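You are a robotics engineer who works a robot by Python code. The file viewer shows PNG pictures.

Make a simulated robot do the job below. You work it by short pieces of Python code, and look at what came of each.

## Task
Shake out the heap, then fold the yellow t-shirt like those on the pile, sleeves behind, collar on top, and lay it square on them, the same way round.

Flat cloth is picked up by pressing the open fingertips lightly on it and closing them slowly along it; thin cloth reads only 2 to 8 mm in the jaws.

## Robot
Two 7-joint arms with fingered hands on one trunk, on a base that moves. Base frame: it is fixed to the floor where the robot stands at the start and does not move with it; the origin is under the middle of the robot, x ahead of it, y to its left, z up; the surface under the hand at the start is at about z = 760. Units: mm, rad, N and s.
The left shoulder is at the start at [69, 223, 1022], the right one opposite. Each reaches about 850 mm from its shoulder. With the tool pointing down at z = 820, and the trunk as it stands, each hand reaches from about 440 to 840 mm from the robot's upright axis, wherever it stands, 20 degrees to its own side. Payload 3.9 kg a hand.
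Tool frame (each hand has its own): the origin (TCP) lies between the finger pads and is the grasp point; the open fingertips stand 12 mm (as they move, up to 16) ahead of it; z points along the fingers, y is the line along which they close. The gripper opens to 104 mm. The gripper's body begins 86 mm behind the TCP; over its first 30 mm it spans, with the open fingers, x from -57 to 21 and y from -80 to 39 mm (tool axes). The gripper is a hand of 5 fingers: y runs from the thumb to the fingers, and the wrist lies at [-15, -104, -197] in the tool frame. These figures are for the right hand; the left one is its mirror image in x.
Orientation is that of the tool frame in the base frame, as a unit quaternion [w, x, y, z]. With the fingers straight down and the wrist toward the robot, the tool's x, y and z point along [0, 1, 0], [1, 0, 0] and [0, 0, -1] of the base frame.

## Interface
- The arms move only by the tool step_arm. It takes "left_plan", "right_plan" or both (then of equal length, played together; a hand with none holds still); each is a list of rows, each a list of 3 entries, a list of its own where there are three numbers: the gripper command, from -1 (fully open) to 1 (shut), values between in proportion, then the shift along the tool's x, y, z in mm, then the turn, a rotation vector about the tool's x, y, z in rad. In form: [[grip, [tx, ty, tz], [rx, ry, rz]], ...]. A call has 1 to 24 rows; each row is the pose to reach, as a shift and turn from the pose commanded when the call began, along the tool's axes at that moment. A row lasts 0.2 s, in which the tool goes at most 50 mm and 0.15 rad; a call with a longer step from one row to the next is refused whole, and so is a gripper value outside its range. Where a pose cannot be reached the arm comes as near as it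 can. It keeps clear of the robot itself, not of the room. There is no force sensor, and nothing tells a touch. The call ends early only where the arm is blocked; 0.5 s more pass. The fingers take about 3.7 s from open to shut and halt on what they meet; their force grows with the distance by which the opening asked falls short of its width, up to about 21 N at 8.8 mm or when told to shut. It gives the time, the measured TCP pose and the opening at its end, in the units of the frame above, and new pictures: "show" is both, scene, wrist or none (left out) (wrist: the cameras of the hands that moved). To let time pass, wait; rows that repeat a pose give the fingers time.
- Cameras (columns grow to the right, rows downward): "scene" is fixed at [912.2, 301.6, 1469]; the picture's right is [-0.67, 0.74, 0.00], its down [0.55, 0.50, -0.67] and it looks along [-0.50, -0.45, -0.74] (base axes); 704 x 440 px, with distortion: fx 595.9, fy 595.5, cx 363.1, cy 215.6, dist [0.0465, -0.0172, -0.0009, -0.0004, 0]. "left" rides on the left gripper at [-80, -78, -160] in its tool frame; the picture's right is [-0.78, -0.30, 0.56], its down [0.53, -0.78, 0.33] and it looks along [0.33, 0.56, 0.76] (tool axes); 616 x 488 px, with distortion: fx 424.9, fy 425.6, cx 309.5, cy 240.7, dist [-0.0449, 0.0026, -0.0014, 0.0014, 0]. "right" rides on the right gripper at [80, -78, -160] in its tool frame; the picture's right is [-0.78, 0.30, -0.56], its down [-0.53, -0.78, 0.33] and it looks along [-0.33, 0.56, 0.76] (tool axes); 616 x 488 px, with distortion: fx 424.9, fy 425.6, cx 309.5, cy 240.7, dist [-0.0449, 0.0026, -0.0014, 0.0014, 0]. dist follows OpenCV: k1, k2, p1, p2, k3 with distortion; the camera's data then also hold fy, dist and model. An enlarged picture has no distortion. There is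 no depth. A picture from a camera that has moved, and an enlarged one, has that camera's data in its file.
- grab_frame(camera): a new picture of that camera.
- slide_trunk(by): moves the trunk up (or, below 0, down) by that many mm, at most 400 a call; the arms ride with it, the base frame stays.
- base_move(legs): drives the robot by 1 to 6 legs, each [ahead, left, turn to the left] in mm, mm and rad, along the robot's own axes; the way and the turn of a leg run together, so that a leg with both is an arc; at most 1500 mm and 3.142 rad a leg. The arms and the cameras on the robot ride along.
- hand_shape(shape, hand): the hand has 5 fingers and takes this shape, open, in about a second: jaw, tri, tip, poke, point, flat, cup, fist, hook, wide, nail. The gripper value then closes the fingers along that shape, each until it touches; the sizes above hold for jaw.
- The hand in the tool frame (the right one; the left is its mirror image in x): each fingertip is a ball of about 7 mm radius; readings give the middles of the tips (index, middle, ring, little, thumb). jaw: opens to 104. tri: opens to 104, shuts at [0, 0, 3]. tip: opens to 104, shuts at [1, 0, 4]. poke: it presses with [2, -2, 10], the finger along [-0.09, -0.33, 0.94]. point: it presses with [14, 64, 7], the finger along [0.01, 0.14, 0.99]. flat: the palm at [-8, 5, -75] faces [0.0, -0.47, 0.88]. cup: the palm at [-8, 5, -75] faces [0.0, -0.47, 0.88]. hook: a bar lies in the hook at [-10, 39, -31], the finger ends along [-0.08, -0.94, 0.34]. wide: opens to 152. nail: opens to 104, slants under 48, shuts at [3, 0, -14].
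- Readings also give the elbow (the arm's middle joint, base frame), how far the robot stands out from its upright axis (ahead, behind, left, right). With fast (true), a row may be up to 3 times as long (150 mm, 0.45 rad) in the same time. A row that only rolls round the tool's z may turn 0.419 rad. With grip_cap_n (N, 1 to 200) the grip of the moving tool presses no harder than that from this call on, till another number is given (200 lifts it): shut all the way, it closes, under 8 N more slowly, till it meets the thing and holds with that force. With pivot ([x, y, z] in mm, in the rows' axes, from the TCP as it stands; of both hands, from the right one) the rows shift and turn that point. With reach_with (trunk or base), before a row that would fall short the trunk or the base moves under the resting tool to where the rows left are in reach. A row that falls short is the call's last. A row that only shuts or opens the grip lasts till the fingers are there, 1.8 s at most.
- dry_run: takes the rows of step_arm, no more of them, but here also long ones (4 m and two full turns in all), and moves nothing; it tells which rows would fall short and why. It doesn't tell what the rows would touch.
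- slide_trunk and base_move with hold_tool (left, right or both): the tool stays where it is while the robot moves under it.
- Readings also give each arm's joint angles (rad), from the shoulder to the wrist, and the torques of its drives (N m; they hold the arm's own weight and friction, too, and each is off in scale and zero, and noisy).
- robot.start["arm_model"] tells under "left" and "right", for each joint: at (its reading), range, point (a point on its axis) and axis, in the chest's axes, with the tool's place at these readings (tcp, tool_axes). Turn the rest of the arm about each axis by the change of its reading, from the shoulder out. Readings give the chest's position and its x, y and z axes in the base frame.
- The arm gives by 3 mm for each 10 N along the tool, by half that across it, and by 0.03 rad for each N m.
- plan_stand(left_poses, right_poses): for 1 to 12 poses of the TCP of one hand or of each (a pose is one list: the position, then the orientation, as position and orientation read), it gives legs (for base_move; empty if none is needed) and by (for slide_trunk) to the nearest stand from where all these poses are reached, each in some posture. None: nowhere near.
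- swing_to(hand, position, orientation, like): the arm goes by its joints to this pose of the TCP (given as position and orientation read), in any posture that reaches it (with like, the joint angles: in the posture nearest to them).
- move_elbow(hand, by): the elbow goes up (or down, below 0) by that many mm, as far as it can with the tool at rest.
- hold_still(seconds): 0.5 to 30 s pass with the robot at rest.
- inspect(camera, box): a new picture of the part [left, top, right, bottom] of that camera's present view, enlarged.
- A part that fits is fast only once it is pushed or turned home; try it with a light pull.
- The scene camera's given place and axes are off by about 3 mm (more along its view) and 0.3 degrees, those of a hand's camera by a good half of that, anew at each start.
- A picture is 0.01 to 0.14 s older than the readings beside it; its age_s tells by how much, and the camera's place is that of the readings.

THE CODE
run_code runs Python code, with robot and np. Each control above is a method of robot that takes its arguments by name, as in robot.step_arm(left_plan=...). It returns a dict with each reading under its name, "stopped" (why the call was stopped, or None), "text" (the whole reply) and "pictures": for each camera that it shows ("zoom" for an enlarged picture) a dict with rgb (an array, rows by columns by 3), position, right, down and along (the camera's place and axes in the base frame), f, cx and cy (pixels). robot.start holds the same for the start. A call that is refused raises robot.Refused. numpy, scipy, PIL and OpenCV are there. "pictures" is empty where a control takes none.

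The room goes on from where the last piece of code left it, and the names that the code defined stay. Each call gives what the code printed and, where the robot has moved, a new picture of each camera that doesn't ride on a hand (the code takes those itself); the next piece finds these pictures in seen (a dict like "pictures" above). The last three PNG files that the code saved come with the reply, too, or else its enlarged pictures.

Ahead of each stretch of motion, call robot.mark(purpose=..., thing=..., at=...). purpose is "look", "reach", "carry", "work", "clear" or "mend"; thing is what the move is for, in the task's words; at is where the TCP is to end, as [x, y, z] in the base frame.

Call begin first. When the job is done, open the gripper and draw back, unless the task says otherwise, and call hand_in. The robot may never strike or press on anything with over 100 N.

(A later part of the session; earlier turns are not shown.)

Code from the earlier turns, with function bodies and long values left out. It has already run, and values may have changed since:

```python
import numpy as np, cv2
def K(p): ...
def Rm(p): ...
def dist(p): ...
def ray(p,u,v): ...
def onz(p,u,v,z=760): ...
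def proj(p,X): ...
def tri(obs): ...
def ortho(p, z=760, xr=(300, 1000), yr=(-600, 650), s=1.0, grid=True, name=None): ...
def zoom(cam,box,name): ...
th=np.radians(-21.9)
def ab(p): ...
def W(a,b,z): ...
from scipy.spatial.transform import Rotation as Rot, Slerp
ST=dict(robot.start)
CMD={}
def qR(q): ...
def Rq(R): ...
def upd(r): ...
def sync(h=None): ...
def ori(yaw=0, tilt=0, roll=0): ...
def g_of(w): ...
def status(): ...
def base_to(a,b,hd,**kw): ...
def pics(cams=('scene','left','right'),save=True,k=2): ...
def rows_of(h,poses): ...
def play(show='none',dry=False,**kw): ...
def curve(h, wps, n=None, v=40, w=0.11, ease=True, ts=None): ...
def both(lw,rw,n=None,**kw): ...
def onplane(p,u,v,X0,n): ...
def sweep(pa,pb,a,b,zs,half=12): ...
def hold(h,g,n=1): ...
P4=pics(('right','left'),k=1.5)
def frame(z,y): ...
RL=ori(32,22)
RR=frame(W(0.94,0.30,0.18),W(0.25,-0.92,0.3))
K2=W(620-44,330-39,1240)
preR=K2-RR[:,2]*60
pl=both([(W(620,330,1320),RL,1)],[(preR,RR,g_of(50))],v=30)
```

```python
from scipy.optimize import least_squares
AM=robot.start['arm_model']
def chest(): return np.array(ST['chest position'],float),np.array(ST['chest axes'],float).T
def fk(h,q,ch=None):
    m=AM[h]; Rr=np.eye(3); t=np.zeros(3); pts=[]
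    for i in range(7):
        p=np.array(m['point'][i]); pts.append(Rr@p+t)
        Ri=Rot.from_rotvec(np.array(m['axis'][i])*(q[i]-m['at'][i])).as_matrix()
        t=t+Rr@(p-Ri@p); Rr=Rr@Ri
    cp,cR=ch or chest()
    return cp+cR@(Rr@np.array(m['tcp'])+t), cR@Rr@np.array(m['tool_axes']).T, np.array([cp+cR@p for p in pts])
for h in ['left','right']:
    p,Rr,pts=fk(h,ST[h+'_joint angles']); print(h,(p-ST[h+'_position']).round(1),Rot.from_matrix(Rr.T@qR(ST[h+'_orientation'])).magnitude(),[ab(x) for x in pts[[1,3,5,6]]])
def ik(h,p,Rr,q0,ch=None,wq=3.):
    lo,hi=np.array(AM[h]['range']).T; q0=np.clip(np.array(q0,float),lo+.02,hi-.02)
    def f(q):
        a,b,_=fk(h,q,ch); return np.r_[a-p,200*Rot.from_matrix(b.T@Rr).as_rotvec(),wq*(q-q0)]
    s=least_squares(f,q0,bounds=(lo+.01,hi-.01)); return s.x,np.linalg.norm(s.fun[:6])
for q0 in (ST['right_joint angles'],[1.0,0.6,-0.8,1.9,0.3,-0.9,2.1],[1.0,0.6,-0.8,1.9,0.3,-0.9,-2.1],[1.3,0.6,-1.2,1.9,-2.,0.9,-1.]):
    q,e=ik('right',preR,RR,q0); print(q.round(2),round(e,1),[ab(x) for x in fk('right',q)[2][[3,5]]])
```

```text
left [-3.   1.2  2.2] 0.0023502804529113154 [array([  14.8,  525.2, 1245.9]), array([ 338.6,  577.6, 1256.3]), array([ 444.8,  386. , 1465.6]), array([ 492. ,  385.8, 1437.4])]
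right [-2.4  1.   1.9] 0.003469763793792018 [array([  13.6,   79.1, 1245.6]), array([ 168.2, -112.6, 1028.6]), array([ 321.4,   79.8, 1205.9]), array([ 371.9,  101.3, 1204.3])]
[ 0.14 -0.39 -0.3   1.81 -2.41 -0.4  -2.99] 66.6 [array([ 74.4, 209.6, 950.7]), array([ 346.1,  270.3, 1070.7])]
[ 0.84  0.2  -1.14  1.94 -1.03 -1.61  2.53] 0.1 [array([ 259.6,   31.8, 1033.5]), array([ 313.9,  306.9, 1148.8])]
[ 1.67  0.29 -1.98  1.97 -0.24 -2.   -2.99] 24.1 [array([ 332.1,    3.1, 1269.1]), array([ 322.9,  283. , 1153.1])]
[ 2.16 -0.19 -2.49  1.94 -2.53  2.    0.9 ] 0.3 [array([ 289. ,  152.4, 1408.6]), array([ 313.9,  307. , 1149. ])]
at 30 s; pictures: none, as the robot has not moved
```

```python
ch0=(W(29,307.5,1029.5),Rot.from_euler('z',th).as_matrix()@np.array([[0.978,0,0.2085],[0,1,0],[-0.2085,0,0.978]]))
def explore(h,p,Rr,ch=None,br=1,n=7):
    lo,hi=np.array(AM[h]['range']).T; out=[]
    for q3 in np.linspace(-1.9,0.1,n):
        q0=[1.0-0.6*(q3+0.6),0.55,q3,1.7]+([-2.3,1.3,-1.8] if br>0 else [0.8,-1.3,1.0])
        q,e=ik(h,p,Rr,q0,ch,wq=np.array([1,1,15,1,1,1,1.]))
        el=fk(h,q,ch)[2][3]
        if e<3: out.append((round(float(np.min(np.minimum(q-lo,hi-q))),2),q.round(2).tolist(),ab(el).round().tolist()))
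    return sorted(out,reverse=True)[:2]
tests={'K2':(W(566,352,1240),frame(W(0.64,0.77,0.0),W(0.72,-0.6,0.3)),None),
'hold':(W(600,150,1300),ori(0,25,35),None),
'lay':(W(790,150,800),ori(10,35,20),ch0),
'lay0':(W(480,150,1000),ori(10,15,20),ch0),
'sleeve':(W(500,80,775),ori(100,10),ch0),
'sleeve2':(W(500,340,790),ori(100,0),ch0),
'hem':(W(770,160,775),ori(50,20),ch0),
'half':(W(450,220,800),ori(30,0),ch0),
'edge':(W(400,220,770),ori(30,45),ch0)}
for k,(p,Rr,ch) in tests.items():
    print(k);print('  flipped',explore('right',p,Rr,ch,1));print('  natural',explore('right',p,Rr,ch,-1))
print(explore('left',W(600,400,1320),ori(45,30),None,-1))
```

```text
K2
  flipped []
  natural [(0.62, [0.85, 0.22, -0.9, 1.9, -0.46, -0.97, 2.32], [263.0, 21.0, 1040.0]), (0.34, [0.59, -0.06, -0.56, 1.9, -0.41, -0.79, 1.83], [209.0, 110.0, 984.0])]
hold
  flipped [(0.77, [1.93, 0.87, -1.56, 1.74, -2.05, 0.87, -1.65], [226.0, -158.0, 1326.0]), (0.74, [1.69, 0.84, -1.23, 1.74, -2.13, 1.02, -1.76], [244.0, -152.0, 1279.0])]
  natural [(0.77, [1.93, 0.87, -1.56, 1.74, 1.09, -0.87, 1.49], [226.0, -158.0, 1326.0]), (0.77, [1.69, 0.84, -1.23, 1.74, 1.02, -1.02, 1.38], [244.0, -152.0, 1279.0])]
lay
  flipped [(0.3, [1.09, 0.35, -0.57, 1.13, -2.56, 0.53, -2.69], [317.0, -17.0, 837.0]), (0.28, [1.21, 0.47, -0.9, 1.13, -2.59, 0.43, -2.36], [324.0, -51.0, 872.0])]
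  natural [(0.97, [1.53, 0.57, -1.56, 1.13, 0.23, -0.29, 1.64], [343.0, -76.0, 952.0]), (0.95, [1.37, 0.55, -1.23, 1.13, 0.45, -0.35, 1.17], [333.0, -70.0, 912.0])]
lay0
  flipped [(0.25, [2.49, 1.13, -1.9, 2.26, -1.82, 0.92, -1.84], [188.0, -204.0, 1119.0]), (0.25, [2.2, 1.15, -1.56, 2.26, -1.84, 1.05, -1.88], [203.0, -207.0, 1084.0])]
  natural [(0.25, [2.49, 1.13, -1.9, 2.26, 1.33, -0.92, 1.3], [188.0, -204.0, 1119.0]), (0.25, [2.2, 1.15, -1.56, 2.26, 1.3, -1.05, 1.26], [204.0, -207.0, 1084.0])]
sleeve
  flipped []
  natural [(0.64, [1.4, 0.95, -1.23, 1.45, 2.15, -1.36, -1.36], [260.0, -171.0, 953.0]), (0.54, [1.62, 0.97, -1.56, 1.45, 2.32, -1.26, -1.45], [264.0, -175.0, 991.0])]
sleeve2
  flipped []
  natural [(0.78, [1.7, 0.38, -1.56, 1.47, 1.93, -1.05, -0.78], [376.0, -19.0, 997.0]), (0.74, [1.47, 0.35, -1.23, 1.47, 1.67, -1.27, -0.72], [368.0, -9.0, 934.0])]
hem
  flipped []
  natural [(0.47, [1.54, 0.33, -1.23, 0.5, 2.07, -0.84, -1.09], [374.0, -2.0, 953.0]), (0.47, [1.47, 0.29, -0.89, 0.5, 1.74, -0.92, -1.05], [373.0, 6.0, 937.0])]
half
  flipped [(0.27, [1.99, 0.79, -1.9, 2.24, -2.17, 1.0, -1.99], [306.0, -134.0, 1066.0]), (0.27, [1.69, 0.82, -1.57, 2.24, -2.19, 1.18, -2.13], [303.0, -141.0, 1002.0])]
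  natural [(0.27, [1.99, 0.79, -1.9, 2.24, 0.98, -1.0, 1.15], [306.0, -134.0, 1066.0]), (0.27, [1.69, 0.82, -1.57, 2.24, 0.95, -1.18, 1.01], [303.0, -141.0, 1002.0])]
edge
  flipped []
  natural [(0.04, [1.21, 1.05, -1.9, 2.48, -0.82, -1.04, 1.76], [213.0, -191.0, 920.0]), (0.04, [0.91, 1.08, -1.57, 2.48, -0.78, -0.93, 1.63], [177.0, -194.0, 889.0])]
[(0.21, [2.18, 0.07, -1.9, 1.21, 1.08, -1.8, 1.68], [287.0, 529.0, 1429.0]), (0.04, [1.98, 0.1, -1.57, 1.21, 0.73, -1.97, 1.53], [316.0, 538.0, 1376.0])]
at 30 s; pictures: none, as the robot has not moved
```

```python
RR=frame(W(0.64,0.77,0.0),W(0.72,-0.6,0.3)); K2=W(566,352,1240)
preR=K2-RR[:,2]*130
qe,e=ik('right',preR,RR,[0.75,0.5,-0.9,2.2,-0.4,-0.9,2.2]); print(qe.round(2),e)
qs=np.array(ST['right_joint angles'])
for t in np.linspace(0,1,11):
    p,Rr,pts=fk('right',qs+(qe-qs)*t); print(ab(p),ab(p+Rr@[80,-78,-160]),ab(pts[3]))
```

```text
[ 0.67  0.55 -0.78  2.33 -0.34 -1.05  2.29] 0.013222772760196332
[ 510.4  199.1 1213.7] [ 364.5  101.9 1299.5] [ 168.2 -112.6 1028.6]
[ 473.4  245.1 1245. ] [ 377.9   81.3 1291.4] [ 171.7 -109.4 1028.3]
[ 440.4  266.4 1280.2] [ 400.    76.3 1263. ] [ 175.1 -106.1 1028. ]
[ 419.3  268.9 1311.9] [ 415.4   95.4 1222.6] [ 178.5 -102.8 1027.8]
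[ 412.3  261.2 1334.2] [ 411.2  135.8 1184.8] [ 181.9  -99.6 1027.7]
[ 416.9  251.3 1344.7] [ 383.6  184.2 1164.5] [ 185.3  -96.3 1027.7]
[ 428.7  243.9 1343.5] [ 341.1  224.3 1170.2] [ 188.7  -93.  1027.7]
[ 443.8  240.8 1332. ] [ 300.2  243.9 1199.9] [ 192.1  -89.6 1027.8]
[ 459.4  241.7 1311.3] [ 277.3  240.1 1241.3] [ 195.4  -86.3 1028. ]
[ 473.5  245.8 1280.9] [ 280.2  219.2 1277.1] [ 198.7  -82.9 1028.3]
[ 482.9  252.  1240. ] [ 304.7  192.1 1292.4] [ 202.   -79.6 1028.6]
at 30 s; pictures: none, as the robot has not moved
```

```python
robot.mark(purpose='reach',thing='second hem corner of the yellow t-shirt',at=K2.round().tolist())
r=robot.swing_to(hand='right',position=preR.tolist(),orientation=[float(x) for x in Rq(RR)],like=qe.tolist()); upd(r); sync('right'); status()
pl=curve('left',[(W(605,395,1320),ori(42,30),1)],v=20,w=0.09)
d=play(left=pl,dry=True)
if 'every row' in d['text']:
    r=play(left=pl); status()
P5=pics(('right','left'),k=1.5)
```

```text
t 34.7 base [  3.2 307.5] 0.1 trunk [-360.0, 31.0] stopped None
left [ 618.8  370.6 1320.7] cmd [ 620.  370. 1320.] w 0.0 q [1.562, 0.206, -0.78, 1.429, 0.503, -1.682, 0.716] elb [ 339.7  578.6 1256. ]
right [ 483.1  252.6 1240.2] cmd [ 483.1  252.6 1240.2] w 61.2 q [1.3, 0.787, -1.477, 2.337, -0.386, -1.272, 2.882] elb [ 250.7 -138.5 1181. ]
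every row is in reach
left fingertips at the last pose, as now bent (base frame): [[717.0, 141.0, 1320.0], [712.0, 152.0, 1318.0], [699.0, 167.0, 1321.0], [689.0, 180.0, 1332.0], [704.0, 139.0, 1312.0]]
t 37.3 base [  3.2 307.5] 0.1 trunk [-360.0, 31.0] stopped None
left [ 603.5  395.6 1320.6] cmd [ 605.  395. 1320.] w 0.0 q [1.894, 0.113, -1.412, 1.243, 0.567, -2.0, 1.435] elb [ 326.1  542.8 1352. ]
right [ 483.   252.  1240.1] cmd [ 483.1  252.6 1240.2] w 61.2 q [1.299, 0.787, -1.477, 2.337, -0.387, -1.272, 2.883] elb [ 250.7 -138.5 1181. ]
at 39 s; pictures: scene, right.png, left.png
```

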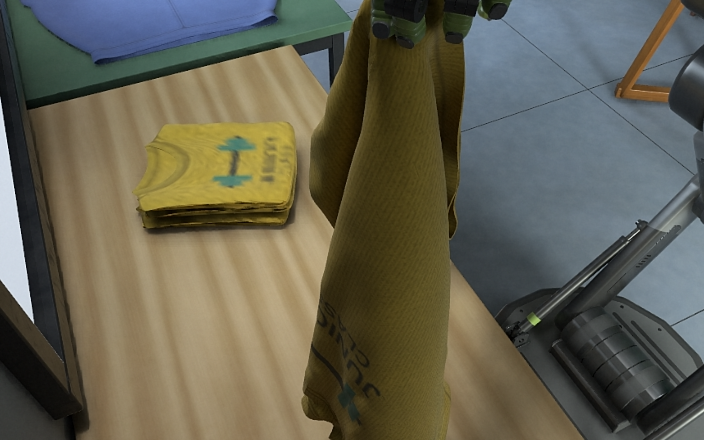

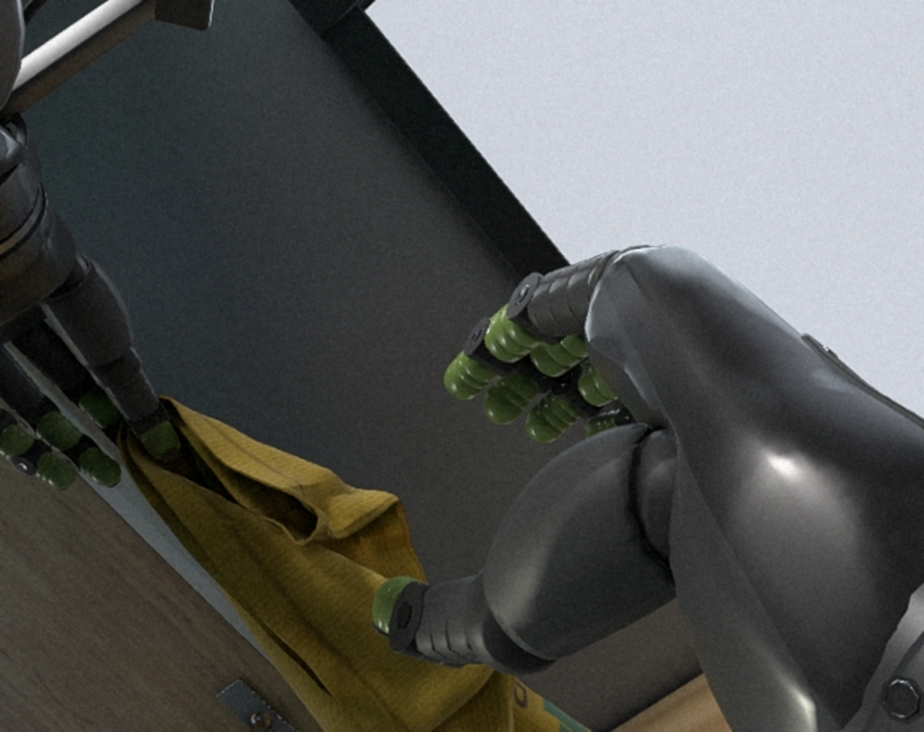

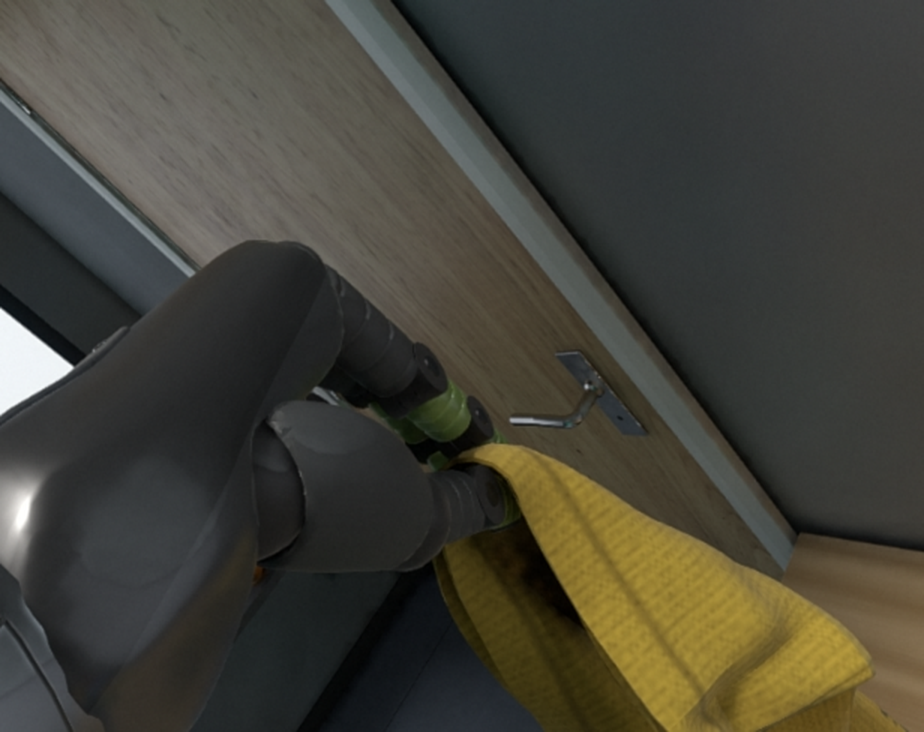

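```python
Y1=zoom('right',[70,240,300,425],'z1.png')
Y2=zoom('left',[400,350,616,488],'z2.png')
S5=robot.grab_frame(camera='scene')['pictures']['scene']
def epi(pa,u,v,pb,dists):
    d=ray(pa,u,v)
    for t in dists:
        X=pa['position']+d*t; print(t,ab(X),proj(pb,X).round())
epi(P5['right'],325/1.5,535/1.5,Y2,range(230,330,10))
X,e=tri([(P5['right'],395/1.5,497/1.5),(P5['left'],870/1.5,668/1.5),(S5,312,140)]);print(ab(X),e)
```

```text
230 [ 500.2  305.1 1247.1] [[ 252. 1539.]]
240 [ 508.7  310.  1245.1] [[ 246. 1358.]]
250 [ 517.2  314.9 1243.1] [[ 241. 1202.]]
260 [ 525.6  319.8 1241.1] [[ 237. 1067.]]
270 [ 534.1  324.7 1239.1] [[233. 949.]]
280 [ 542.6  329.6 1237.2] [[230. 844.]]
290 [ 551.1  334.5 1235.2] [[227. 751.]]
300 [ 559.6  339.4 1233.2] [[224. 668.]]
310 [ 568.1  344.3 1231.2] [[222. 592.]]
320 [ 576.6  349.2 1229.2] [[219. 524.]]
[ 627.5  330.3 1207.1] [np.float64(2.870344607158484), np.float64(3.2838701713539478), np.float64(2.737891334326938)]
at 39 s; pictures: z1.png, z2.png
```

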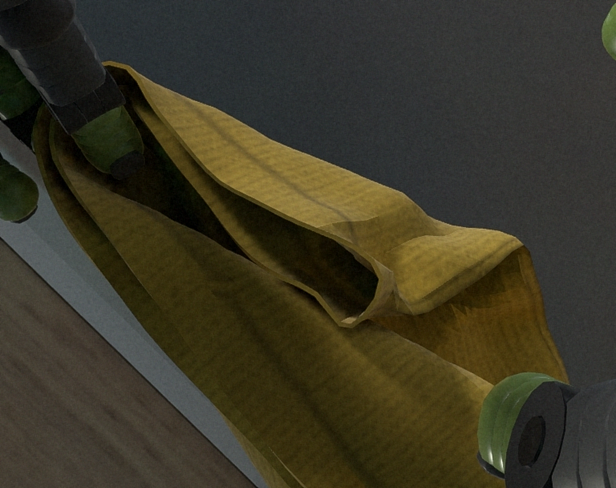

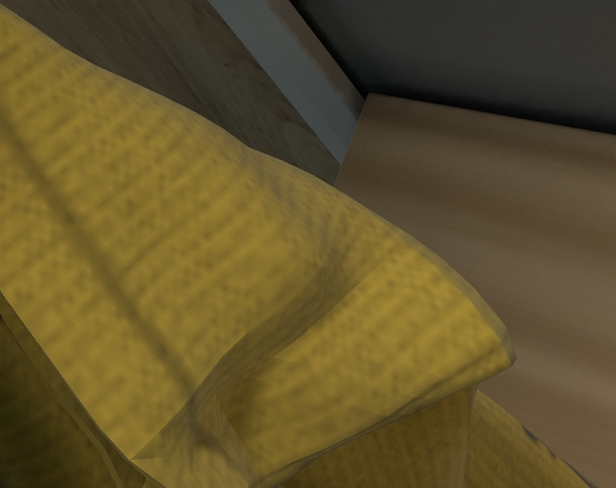

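```python
for o in ([(Y1,325,233),(Y2,133,458)],[(Y1,410,312),(Y2,255,483)],[(Y1,522,243),(Y2,515,357)],[(Y1,352,222),(Y2,192,397)]):
    X,e=tri(o);print(ab(X),np.round(e,1), (CMD['right'][1].T@(X-CMD['right'][0])).round())
for px in [(348,324),(385,275),(300,285),(250,258),(420,350),(330,330)]:
    X=Y1['position']+ray(Y1,*px)*316; print(px,ab(X),(CMD['right'][1].T@(X-CMD['right'][0])).round())
```

```text
[ 574.8  348.6 1256.5] [0.7 0.7] [ 13.  13. 132.]
[ 585.3  352.  1221.7] [1.4 1.4] [-22.   8. 142.]
[ 623.2  328.7 1207.2] [1.9 1.9] [-49.  46. 148.]
[ 586.8  346.9 1252.3] [1. 1.] [  6.  22. 139.]
(348, 324) [ 567.3  358.7 1234.8] [ -4.  -5. 135.]
(385, 275) [ 575.7  345.6 1237.1] [ -6.  10. 131.]
(300, 285) [ 568.6  361.5 1251.1] [ 12.  -1. 138.]
(250, 258) [ 567.7  365.9 1265.4] [ 26.   0. 141.]
(420, 350) [ 568.4  349.4 1216.4] [-24.  -4. 129.]
(330, 330) [ 565.4  362.5 1237. ] [ -1.  -8. 137.]
at 39 s; pictures: none, as the robot has not moved
```

```python
p0,RR=CMD['right']; G=p0+RR@np.array([2,7,151])
robot.mark(purpose='reach',thing='second hem corner of the yellow t-shirt',at=G.round().tolist())
pl=curve('right',[(p0+RR@np.array([2,7,90]),RR,g_of(48)),(G,RR,g_of(48))],v=22)
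d=play(right=pl,dry=True)
if 'every row' in d['text']:
    r=play(right=pl); status()
Y1=zoom('right',[150,220,420,440],'z1.png')
Y2=zoom('left',[350,290,616,488],'z2.png')
```

```text
every row is in reach
right fingertips at the last pose, as now bent (base frame): [[697.0, 93.0, 1261.0], [700.0, 88.0, 1245.0], [699.0, 81.0, 1230.0], [692.0, 69.0, 1215.0], [663.0, 153.0, 1232.0]]
t 41.8 base [  3.2 307.5] 0.1 trunk [-360.0, 31.0] stopped None
left [ 603.8  396.3 1320.6] cmd [ 605.  395. 1320.] w 0.0 q [1.895, 0.112, -1.41, 1.243, 0.567, -2.002, 1.433] elb [ 326.1  542.8 1352. ]
right [ 584.   364.7 1244. ] cmd [ 584.6  364.7 1244.1] w 48.1 q [1.11, 0.314, -1.173, 1.822, -0.426, -1.066, 2.62] elb [ 301.2   -3.9 1111. ]
at 42 s; pictures: scene, z1.png, z2.png
```

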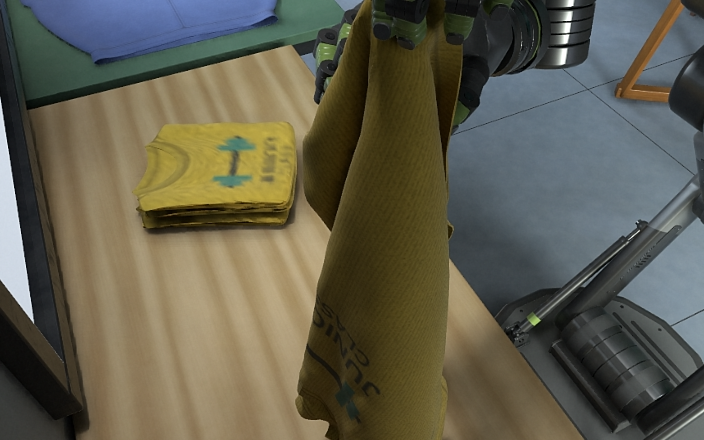

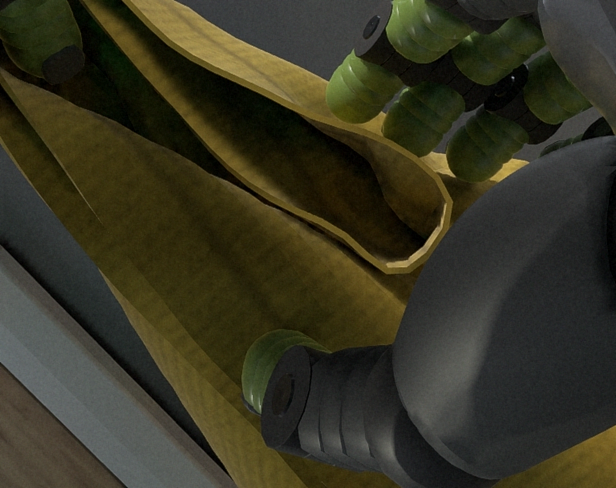

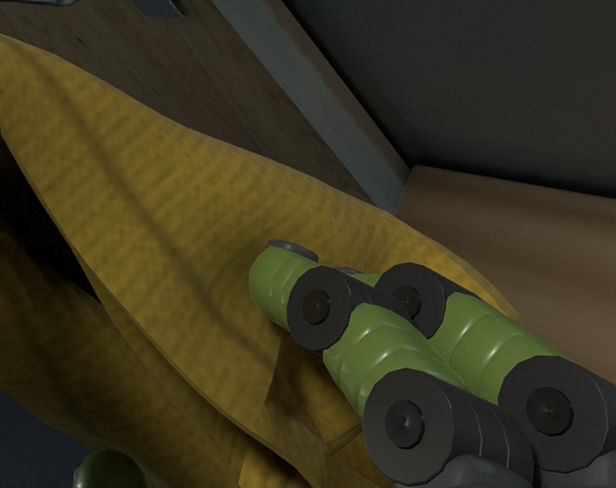

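```python
r=play(right=hold('right',1.0,9)); status(); print(ST['right_fingertips'])
Y1=zoom('right',[150,220,420,440],'z1.png')
Y2=zoom('left',[350,290,616,488],'z2.png')
```

```text
t 44.4 base [  3.2 307.5] 0.1 trunk [-360.0, 31.0] stopped None
left [ 603.7  396.2 1320.5] cmd [ 605.  395. 1320.] w 0.0 q [1.895, 0.112, -1.41, 1.243, 0.567, -2.002, 1.433] elb [ 326.1  542.8 1352. ]
right [ 583.9  364.6 1244.1] cmd [ 584.6  364.7 1244.1] w 0.0 q [1.11, 0.314, -1.173, 1.822, -0.426, -1.066, 2.62] elb [ 301.2   -3.9 1111. ]
[[4.9, 4.9, 5.5], [-11.5, 2.9, 4.7], [-28.3, -0.2, 0.7], [-41.8, 0.9, -12.6], [-0.2, -12.3, 4.2]]
at 46 s; pictures: scene, z1.png, z2.png
```

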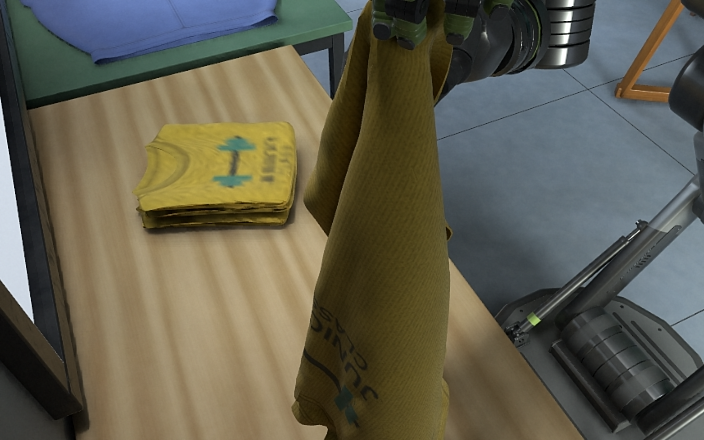

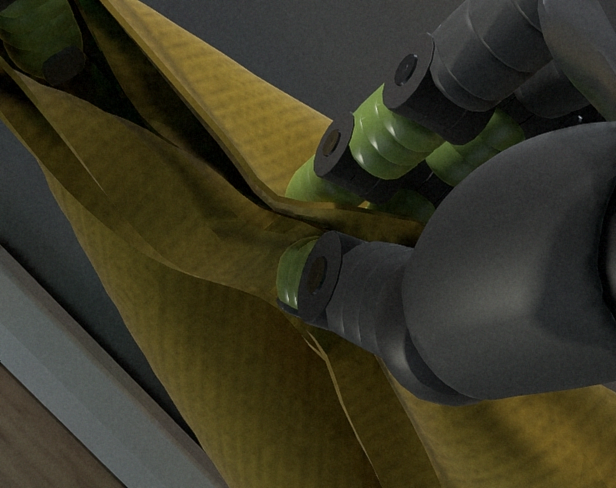

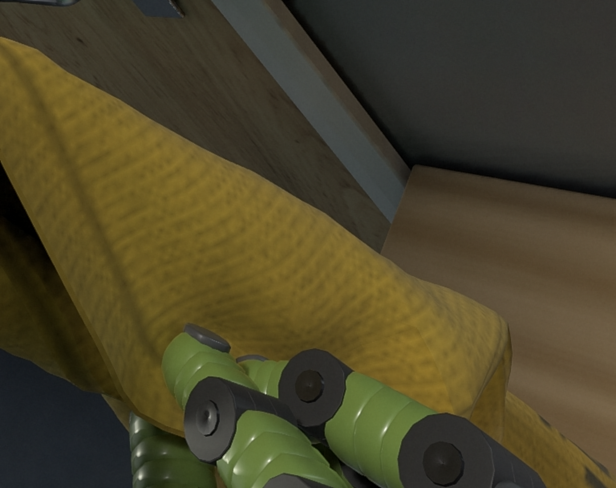

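```python
Y1=zoom('right',[230,290,360,400],'z1.png')
Y2=zoom('left',[370,400,500,488],'z2.png')
P6=pics(('right',),k=1.5)
```

```text
at 46 s; pictures: z1.png, z2.png, right.png
```

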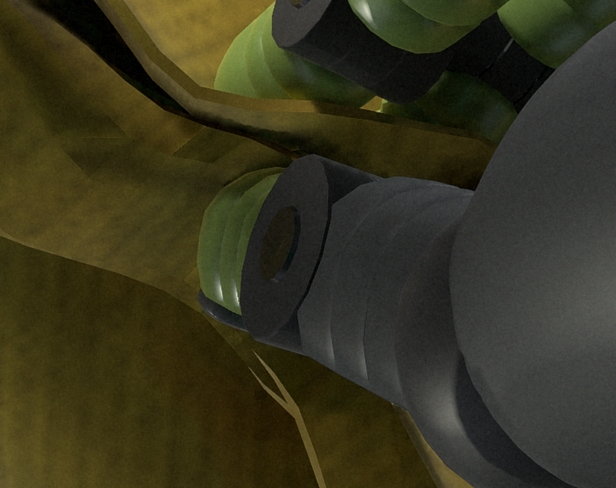

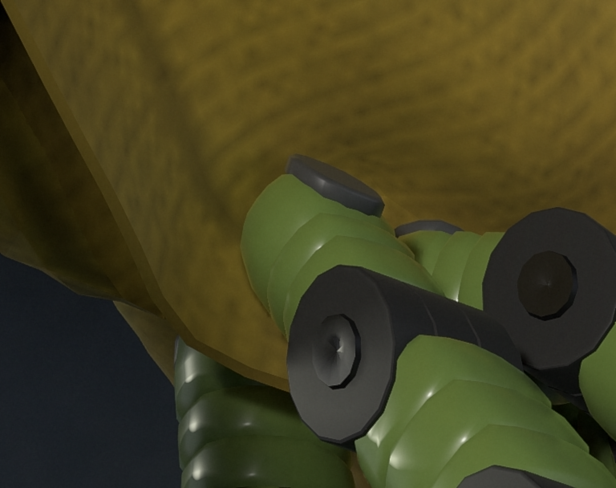

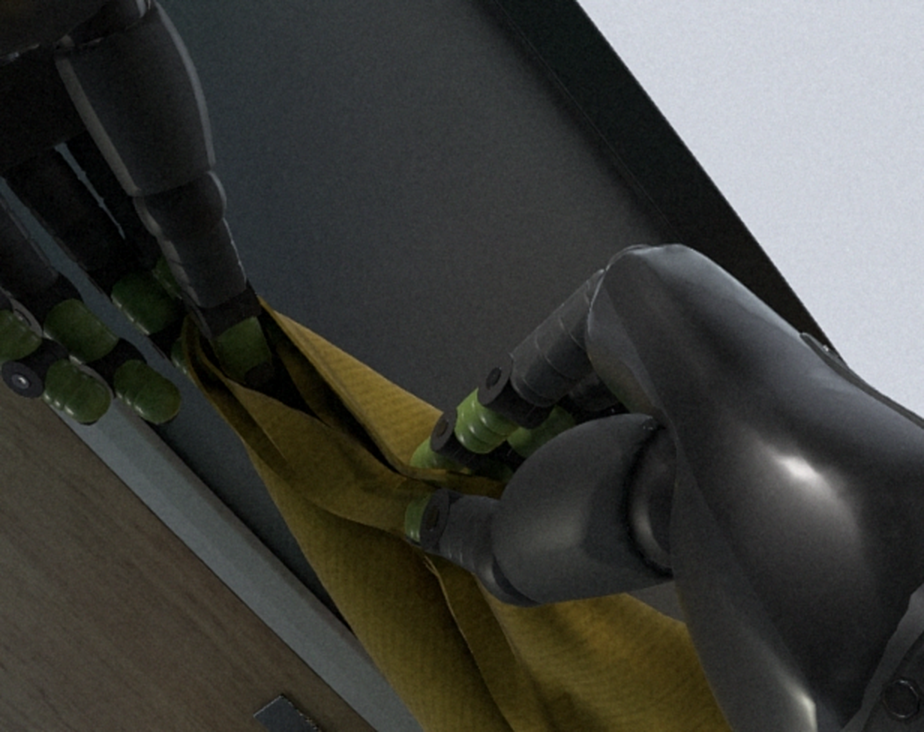

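```python
robot.mark(purpose='work',thing='yellow t-shirt: spread its hem to shake it out',at=W(612,325,1275).round().tolist())
pl=curve('right',[(W(612,325,1275),RR,1)],v=15)
r=play(right=pl); status()
Y1=zoom('right',[100,180,420,440],'z1.png')
P6=pics(('left',),k=1.5)
```

```text
t 47.6 base [  3.2 307.5] 0.1 trunk [-360.0, 31.0] stopped None
left [ 603.7  395.5 1320.4] cmd [ 605.  395. 1320.] w 0.0 q [1.897, 0.112, -1.41, 1.241, 0.567, -2.002, 1.431] elb [ 325.1  542.4 1352. ]
right [ 611.6  324.4 1274.5] cmd [ 612.  325. 1275.] w 0.0 q [1.178, 0.403, -1.121, 1.796, -0.302, -0.972, 2.597] elb [ 302.   -32.7 1134. ]
at 49 s; pictures: scene, z1.png, left.png
```

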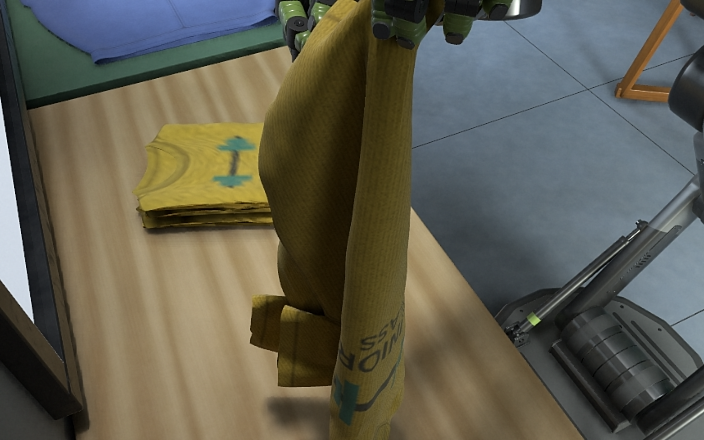

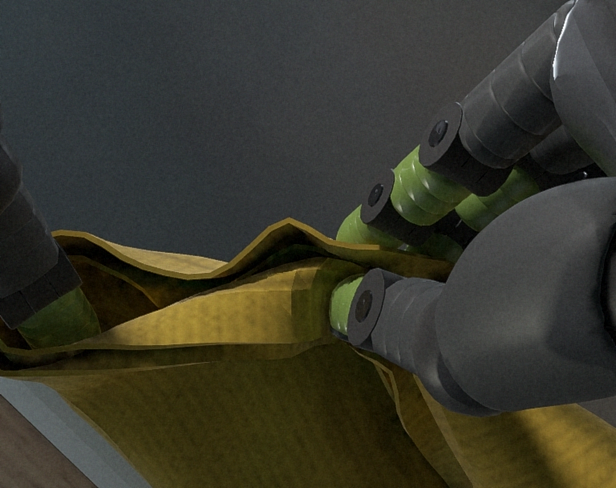

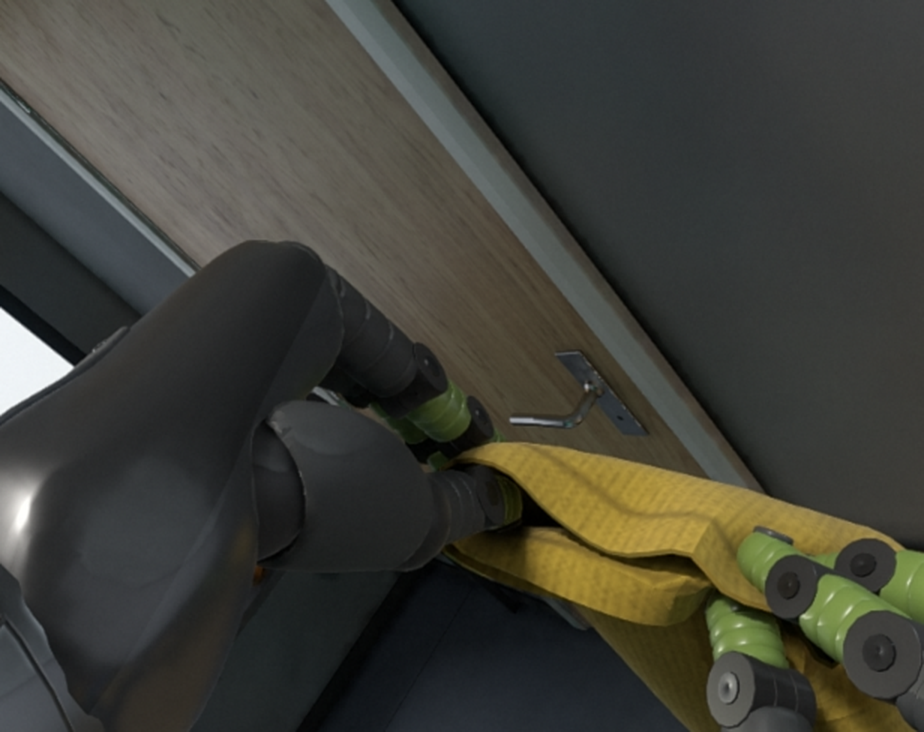

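```python
robot.mark(purpose='mend',thing='hem of the yellow t-shirt: free the fold caught with the corner',at=W(612,325,1275).round().tolist())
r=play(right=hold('right',g_of(14),4)); status()
Y1=zoom('right',[100,180,420,440],'z1.png')
P6=pics(('left',),k=1.5)
```

```text
t 51.5 base [  3.2 307.5] 0.1 trunk [-360.0, 31.0] stopped None
left [ 603.7  395.9 1320.6] cmd [ 605.  395. 1320.] w 0.0 q [1.897, 0.112, -1.41, 1.241, 0.567, -2.002, 1.431] elb [ 325.1  542.4 1352. ]
right [ 612.1  324.4 1274.5] cmd [ 612.  325. 1275.] w 16.2 q [1.178, 0.401, -1.121, 1.794, -0.304, -0.972, 2.597] elb [ 302.   -32.7 1134. ]
at 53 s; pictures: scene, z1.png, left.png
```

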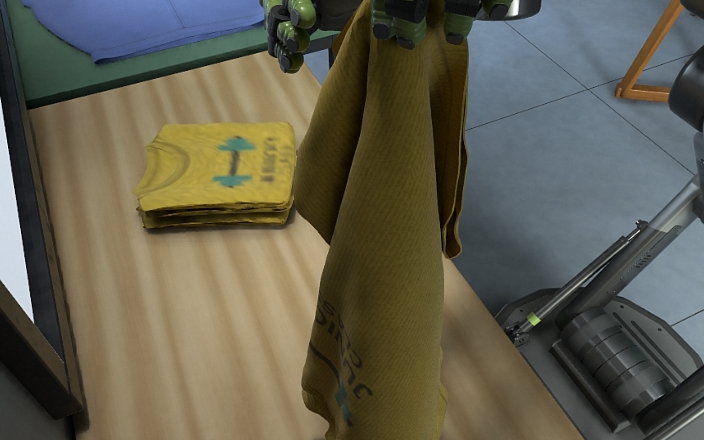

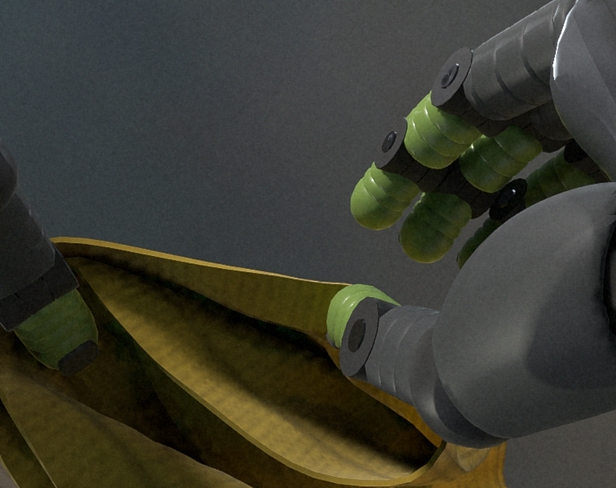

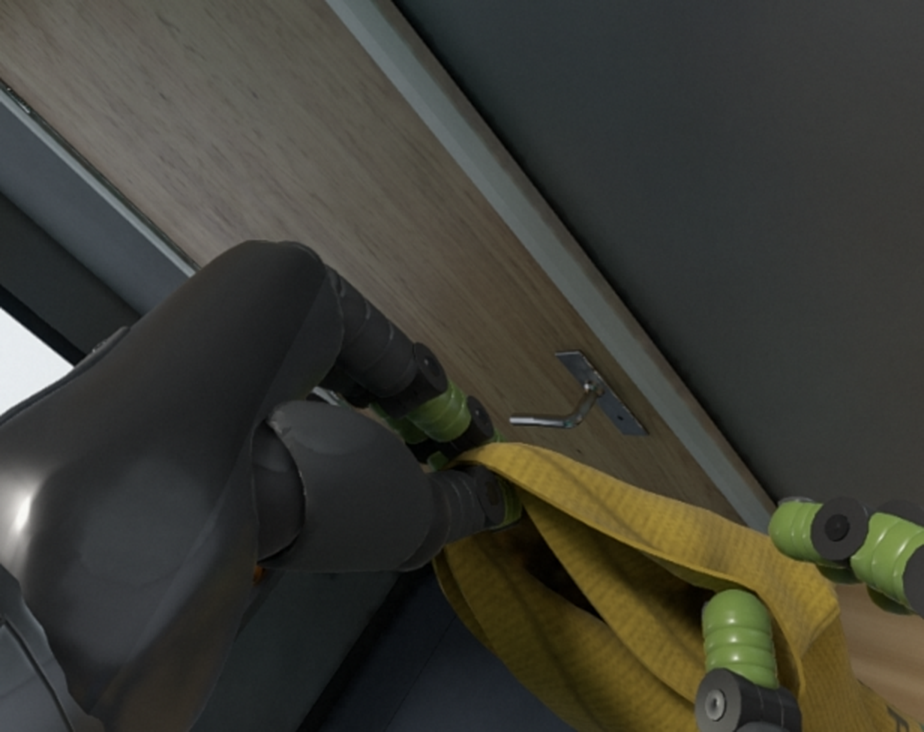

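```python
Gn=W(584.6,364.7,1244.1)
pre=Gn+RR@np.array([-3,12,-48])
robot.mark(purpose='mend',thing='second hem corner of the yellow t-shirt: take it again',at=pre.round().tolist())
pl=curve('right',[(CMD['right'][0]+RR@np.array([-3,-12,-25]),RR,g_of(30)),(pre,RR,g_of(44))],v=12)
r=play(right=pl); status()
Y1=zoom('right',[100,200,420,460],'z1.png')
Y2=zoom('left',[350,290,616,488],'z2.png')
```

```text
t 55.6 base [  3.2 307.5] 0.1 trunk [-360.0, 31.0] stopped None
left [ 603.7  395.9 1320.5] cmd [ 605.  395. 1320.] w 0.0 q [1.895, 0.112, -1.41, 1.241, 0.567, -2.0, 1.433] elb [ 326.1  542.8 1352. ]
right [ 562.7  319.  1244.6] cmd [ 563.3  319.9 1245. ] w 41.3 q [1.068, 0.456, -1.138, 1.979, -0.391, -1.073, 2.604] elb [ 282.3  -48.2 1107. ]
at 57 s; pictures: scene, z1.png, z2.png
```

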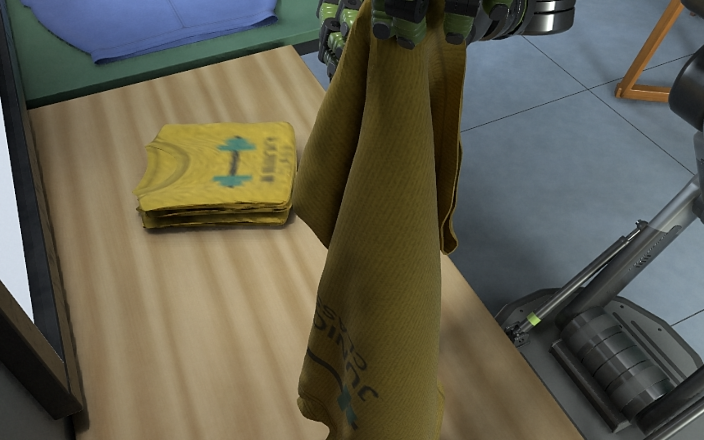

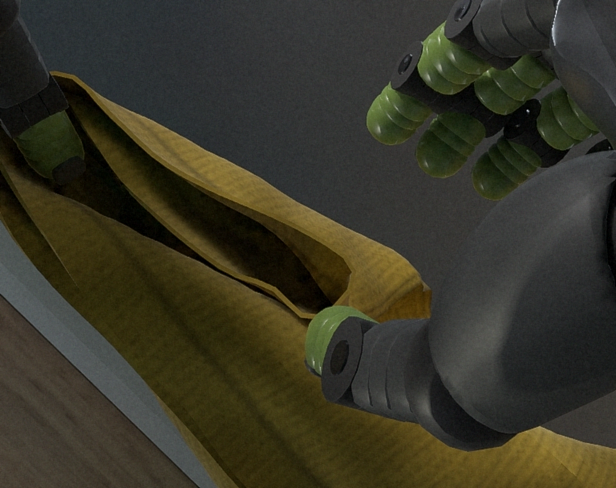

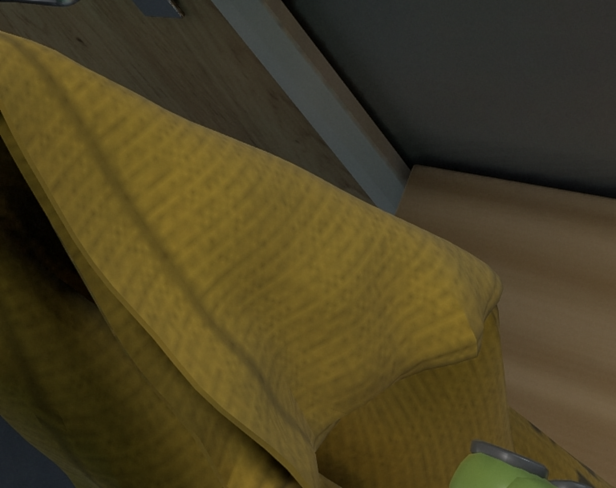

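```python
def dens(pl,n=200):
    pl=np.array(pl,float); s=np.r_[0,np.cumsum(np.linalg.norm(np.diff(pl,axis=0),axis=1))]; t=np.linspace(0,s[-1],n)
    return np.stack([np.interp(t,s,pl[:,0]),np.interp(t,s,pl[:,1])],1)
def trace(pa,pts,pb,poly):
    D=dens(poly); out=[]
    for u,v in pts:
        res=[tri([(pa,u,v),(pb,*q)]) for q in D]; i=int(np.argmin([x[1][0] for x in res])); out.append((res[i][0],res[i][1][0],i))
    return out
def tl(X,h='right'): return (qR(ST[h+'_orientation']).T@(X-np.array(ST[h+'_position']))).round()
print('outer hem');[print(tl(X),round(e,1),i) for X,e,i in trace(Y1,[(160,165),(230,203),(300,232),(350,268),(335,305)],Y2,[(0,110),(100,280),(200,388),(290,470),(303,488)])]
print('K1 seam');[print(tl(X),round(e,1),i) for X,e,i in trace(Y1,[(120,255),(180,310),(230,360),(290,415)],Y2,[(0,265),(60,350),(130,420),(200,480)])]
print('side seam');[print(tl(X),round(e,1),i) for X,e,i in trace(Y1,[(385,310),(425,287)],Y2,[(316,440),(350,410),(400,378),(478,348)])]
Y3=zoom('right',[220,300,350,400],'z3.png')
```

```text
outer hem
[46.  6. 57.] 0.0 64
[26.  1. 44.] 0.1 121
[ 7. -0. 33.] 0.1 174
[-8. -4. 31.] 1.8 199
[-14. -11.  41.] 0.0 189
K1 seam
[ 41. -18.  70.] 0.0 15
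[ 20. -26.  62.] 0.0 87
[  1. -32.  61.] 0.0 137
[-21. -39.  59.] 0.0 192
side seam
[-39.   1.  58.] 0.0 77
[-53.  16.  62.] 0.0 174
at 57 s; pictures: z3.png
```

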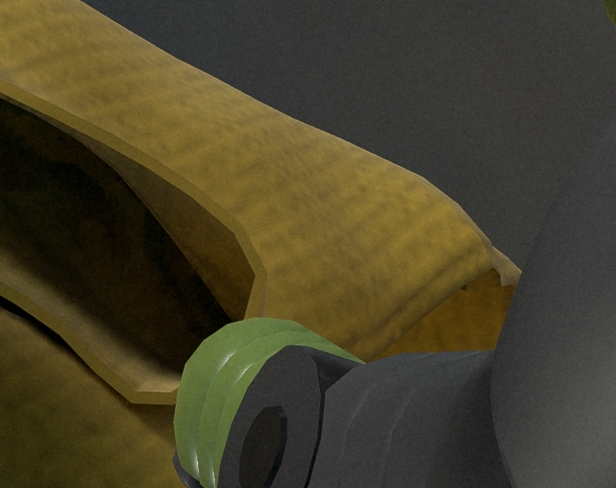

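```python
p0=np.array(ST['right_position']); G=CMD['right'][0]+RR@np.array([-3,-1,41])
robot.mark(purpose='reach',thing='second hem corner of the yellow t-shirt',at=G.round().tolist())
pl=curve('right',[(CMD['right'][0]+RR@np.array([-3,-3,18]),RR,g_of(44)),(G,RR,g_of(44))],v=12)
r=play(right=pl); status()
Y1=zoom('right',[150,220,420,440],'z1.png')
Y2=zoom('left',[350,290,616,488],'z2.png')
```

```text
t 58.5 base [  3.2 307.5] 0.1 trunk [-360.0, 31.0] stopped None
left [ 603.7  396.1 1320.5] cmd [ 605.  395. 1320.] w 0.0 q [1.894, 0.113, -1.41, 1.244, 0.567, -2.002, 1.433] elb [ 326.1  542.8 1353. ]
right [ 589.5  351.3 1241.7] cmd [ 589.6  351.4 1241.8] w 41.3 q [1.096, 0.346, -1.155, 1.826, -0.424, -1.031, 2.623] elb [ 296.8  -14.3 1109. ]
at 59 s; pictures: scene, z1.png, z2.png
```

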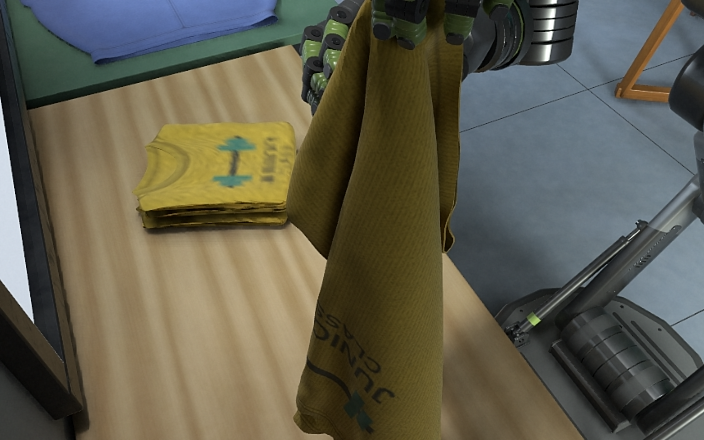

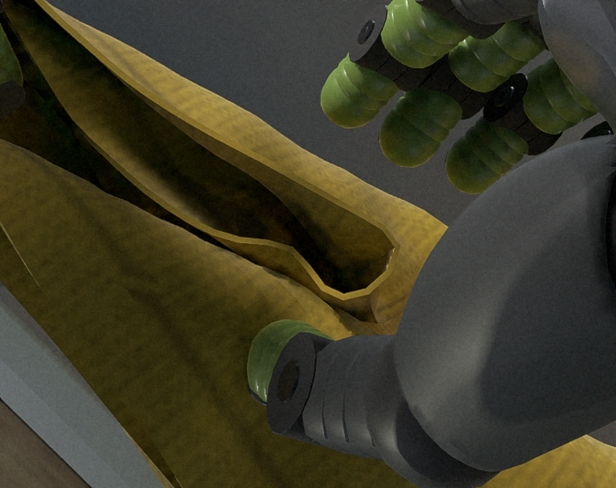

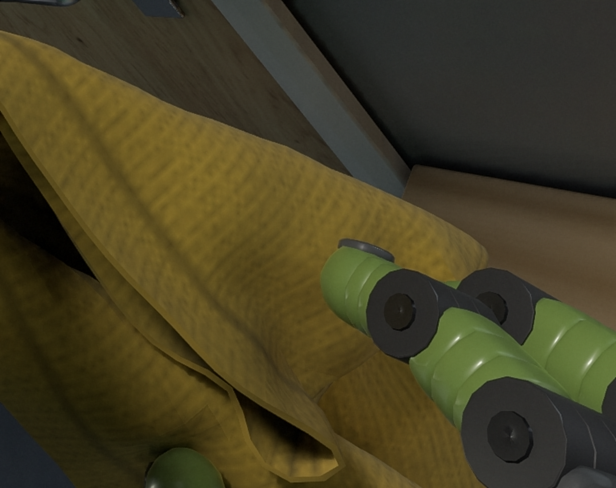

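```python
Y1=zoom('right',[150,220,420,440],'z1.png')
Y2=zoom('left',[350,290,616,488],'z2.png')
for o in ([(Y1,290,245),(Y2,232,390)],[(Y1,345,297),(Y2,295,480)],[(Y1,397,245),(Y2,338,462)],[(Y1,377,320),(Y2,316,400)]):
    X,e=tri(o);print(tl(X),np.round(e,1))
print(ST['right_fingertips'])
[print(tl(X),round(e,1),i) for X,e,i in trace(Y1,[(130,280),(200,370),(250,440)],Y2,[(0,265),(40,335),(100,420),(150,470)])]
```

```text
[ 4. -6. 10.] [1.4 1.4]
[-10. -12.  -0.] [3.9 3.9]
[-12.  -1.  -4.] [0.8 0.8]
[-27.  -7.  19.] [1.5 1.5]
[[5.5, 29.3, 4.6], [-11.7, 28.5, 4.5], [-27.9, 29.7, 1.0], [-43.3, 31.2, -12.1], [-0.3, -30.6, 2.9]]
[ 29. -25.  22.] 0.0 80
[  9. -35.  20.] 0.0 146
[ -7. -43.  21.] 0.0 184
at 59 s; pictures: z1.png, z2.png
```

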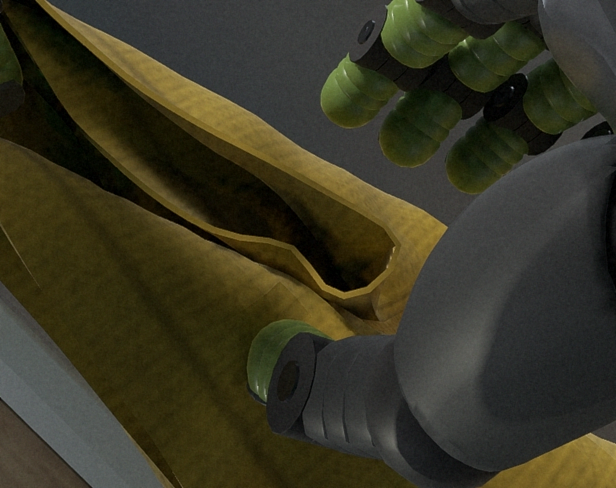

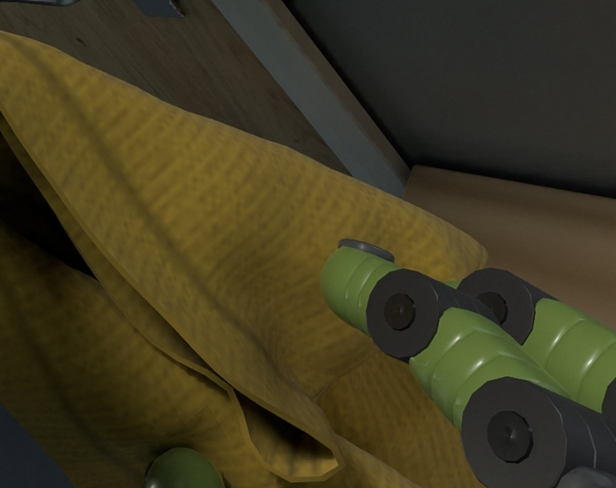

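```python
p0=CMD['right'][0]
pl=[(p0+RR@np.array([-4,5,2]),RR,g_of(40)),(p0+RR@np.array([-7,7,7]),RR,g_of(36)),(p0+RR@np.array([-8,5,11]),RR,1),(p0+RR@np.array([-8,2,13]),RR,1)]+[(p0+RR@np.array([-8,0,13]),RR,1)]*5
r=play(right=pl); status(); print(ST['right_fingertips'])
Y1=zoom('right',[150,220,420,440],'z1.png')
Y2=zoom('left',[350,290,616,488],'z2.png')
```

```text
t 61.4 base [  3.2 307.5] 0.1 trunk [-360.0, 31.0] stopped None
left [ 603.7  396.2 1320.5] cmd [ 605.  395. 1320.] w 0.0 q [1.895, 0.112, -1.41, 1.243, 0.567, -2.002, 1.433] elb [ 326.   542.9 1352. ]
right [ 599.7  359.6 1233.9] cmd [ 599.8  359.8 1234.1] w 0.0 q [1.072, 0.307, -1.136, 1.766, -0.454, -0.995, 2.616] elb [ 296.4   -2.6 1100. ]
[[7.1, 2.8, 4.2], [-10.6, 2.7, 6.0], [-27.2, -0.1, -0.2], [-43.3, 1.4, -11.9], [-0.7, -7.8, 4.8]]
at 63 s; pictures: scene, z1.png, z2.png
```

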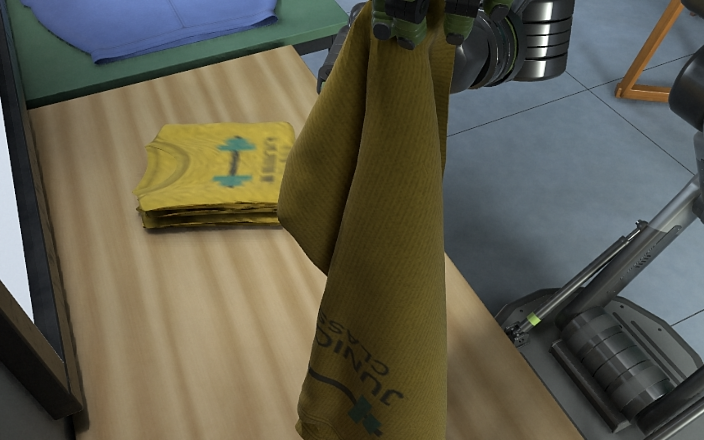

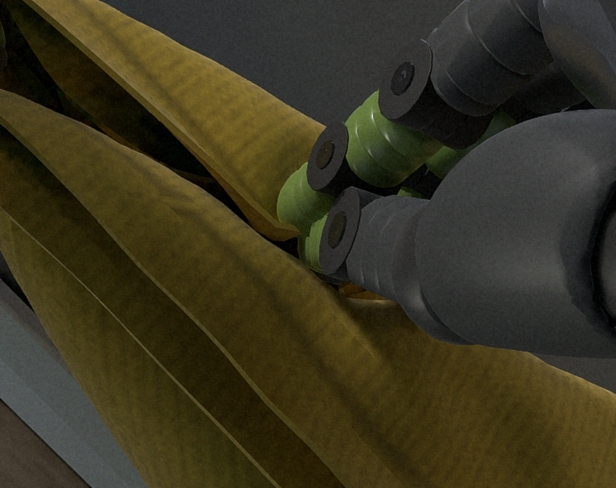

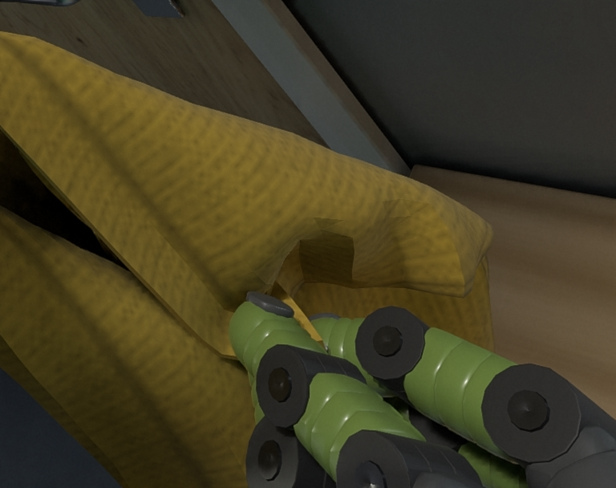

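```python
p0=CMD['right'][0]
pl=curve('right',[(p0+RR@np.array([12,22,-18]),RR,1)],v=12)
r=play(right=pl); status(); print(ST['right_fingertips'])
Y1=zoom('right',[150,220,420,440],'z1.png')
Y2=zoom('left',[350,290,616,488],'z2.png')
```

```text
t 64.6 base [  3.2 307.5] 0.1 trunk [-360.0, 31.0] stopped None
left [ 603.8  396.  1320.5] cmd [ 605.  395. 1320.] w 0.0 q [1.894, 0.113, -1.41, 1.244, 0.567, -2.002, 1.435] elb [ 326.1  542.8 1353. ]
right [ 601.1  334.2 1252. ] cmd [ 601.5  335.  1252.3] w 0.0 q [1.1, 0.377, -1.112, 1.815, -0.382, -0.984, 2.595] elb [ 295.5  -24.6 1112. ]
[[6.9, 1.4, 3.9], [-13.6, 4.8, 4.3], [-27.0, -1.2, 0.2], [-43.3, 1.4, -11.9], [-1.8, -0.6, 3.3]]
at 66 s; pictures: scene, z1.png, z2.png
```

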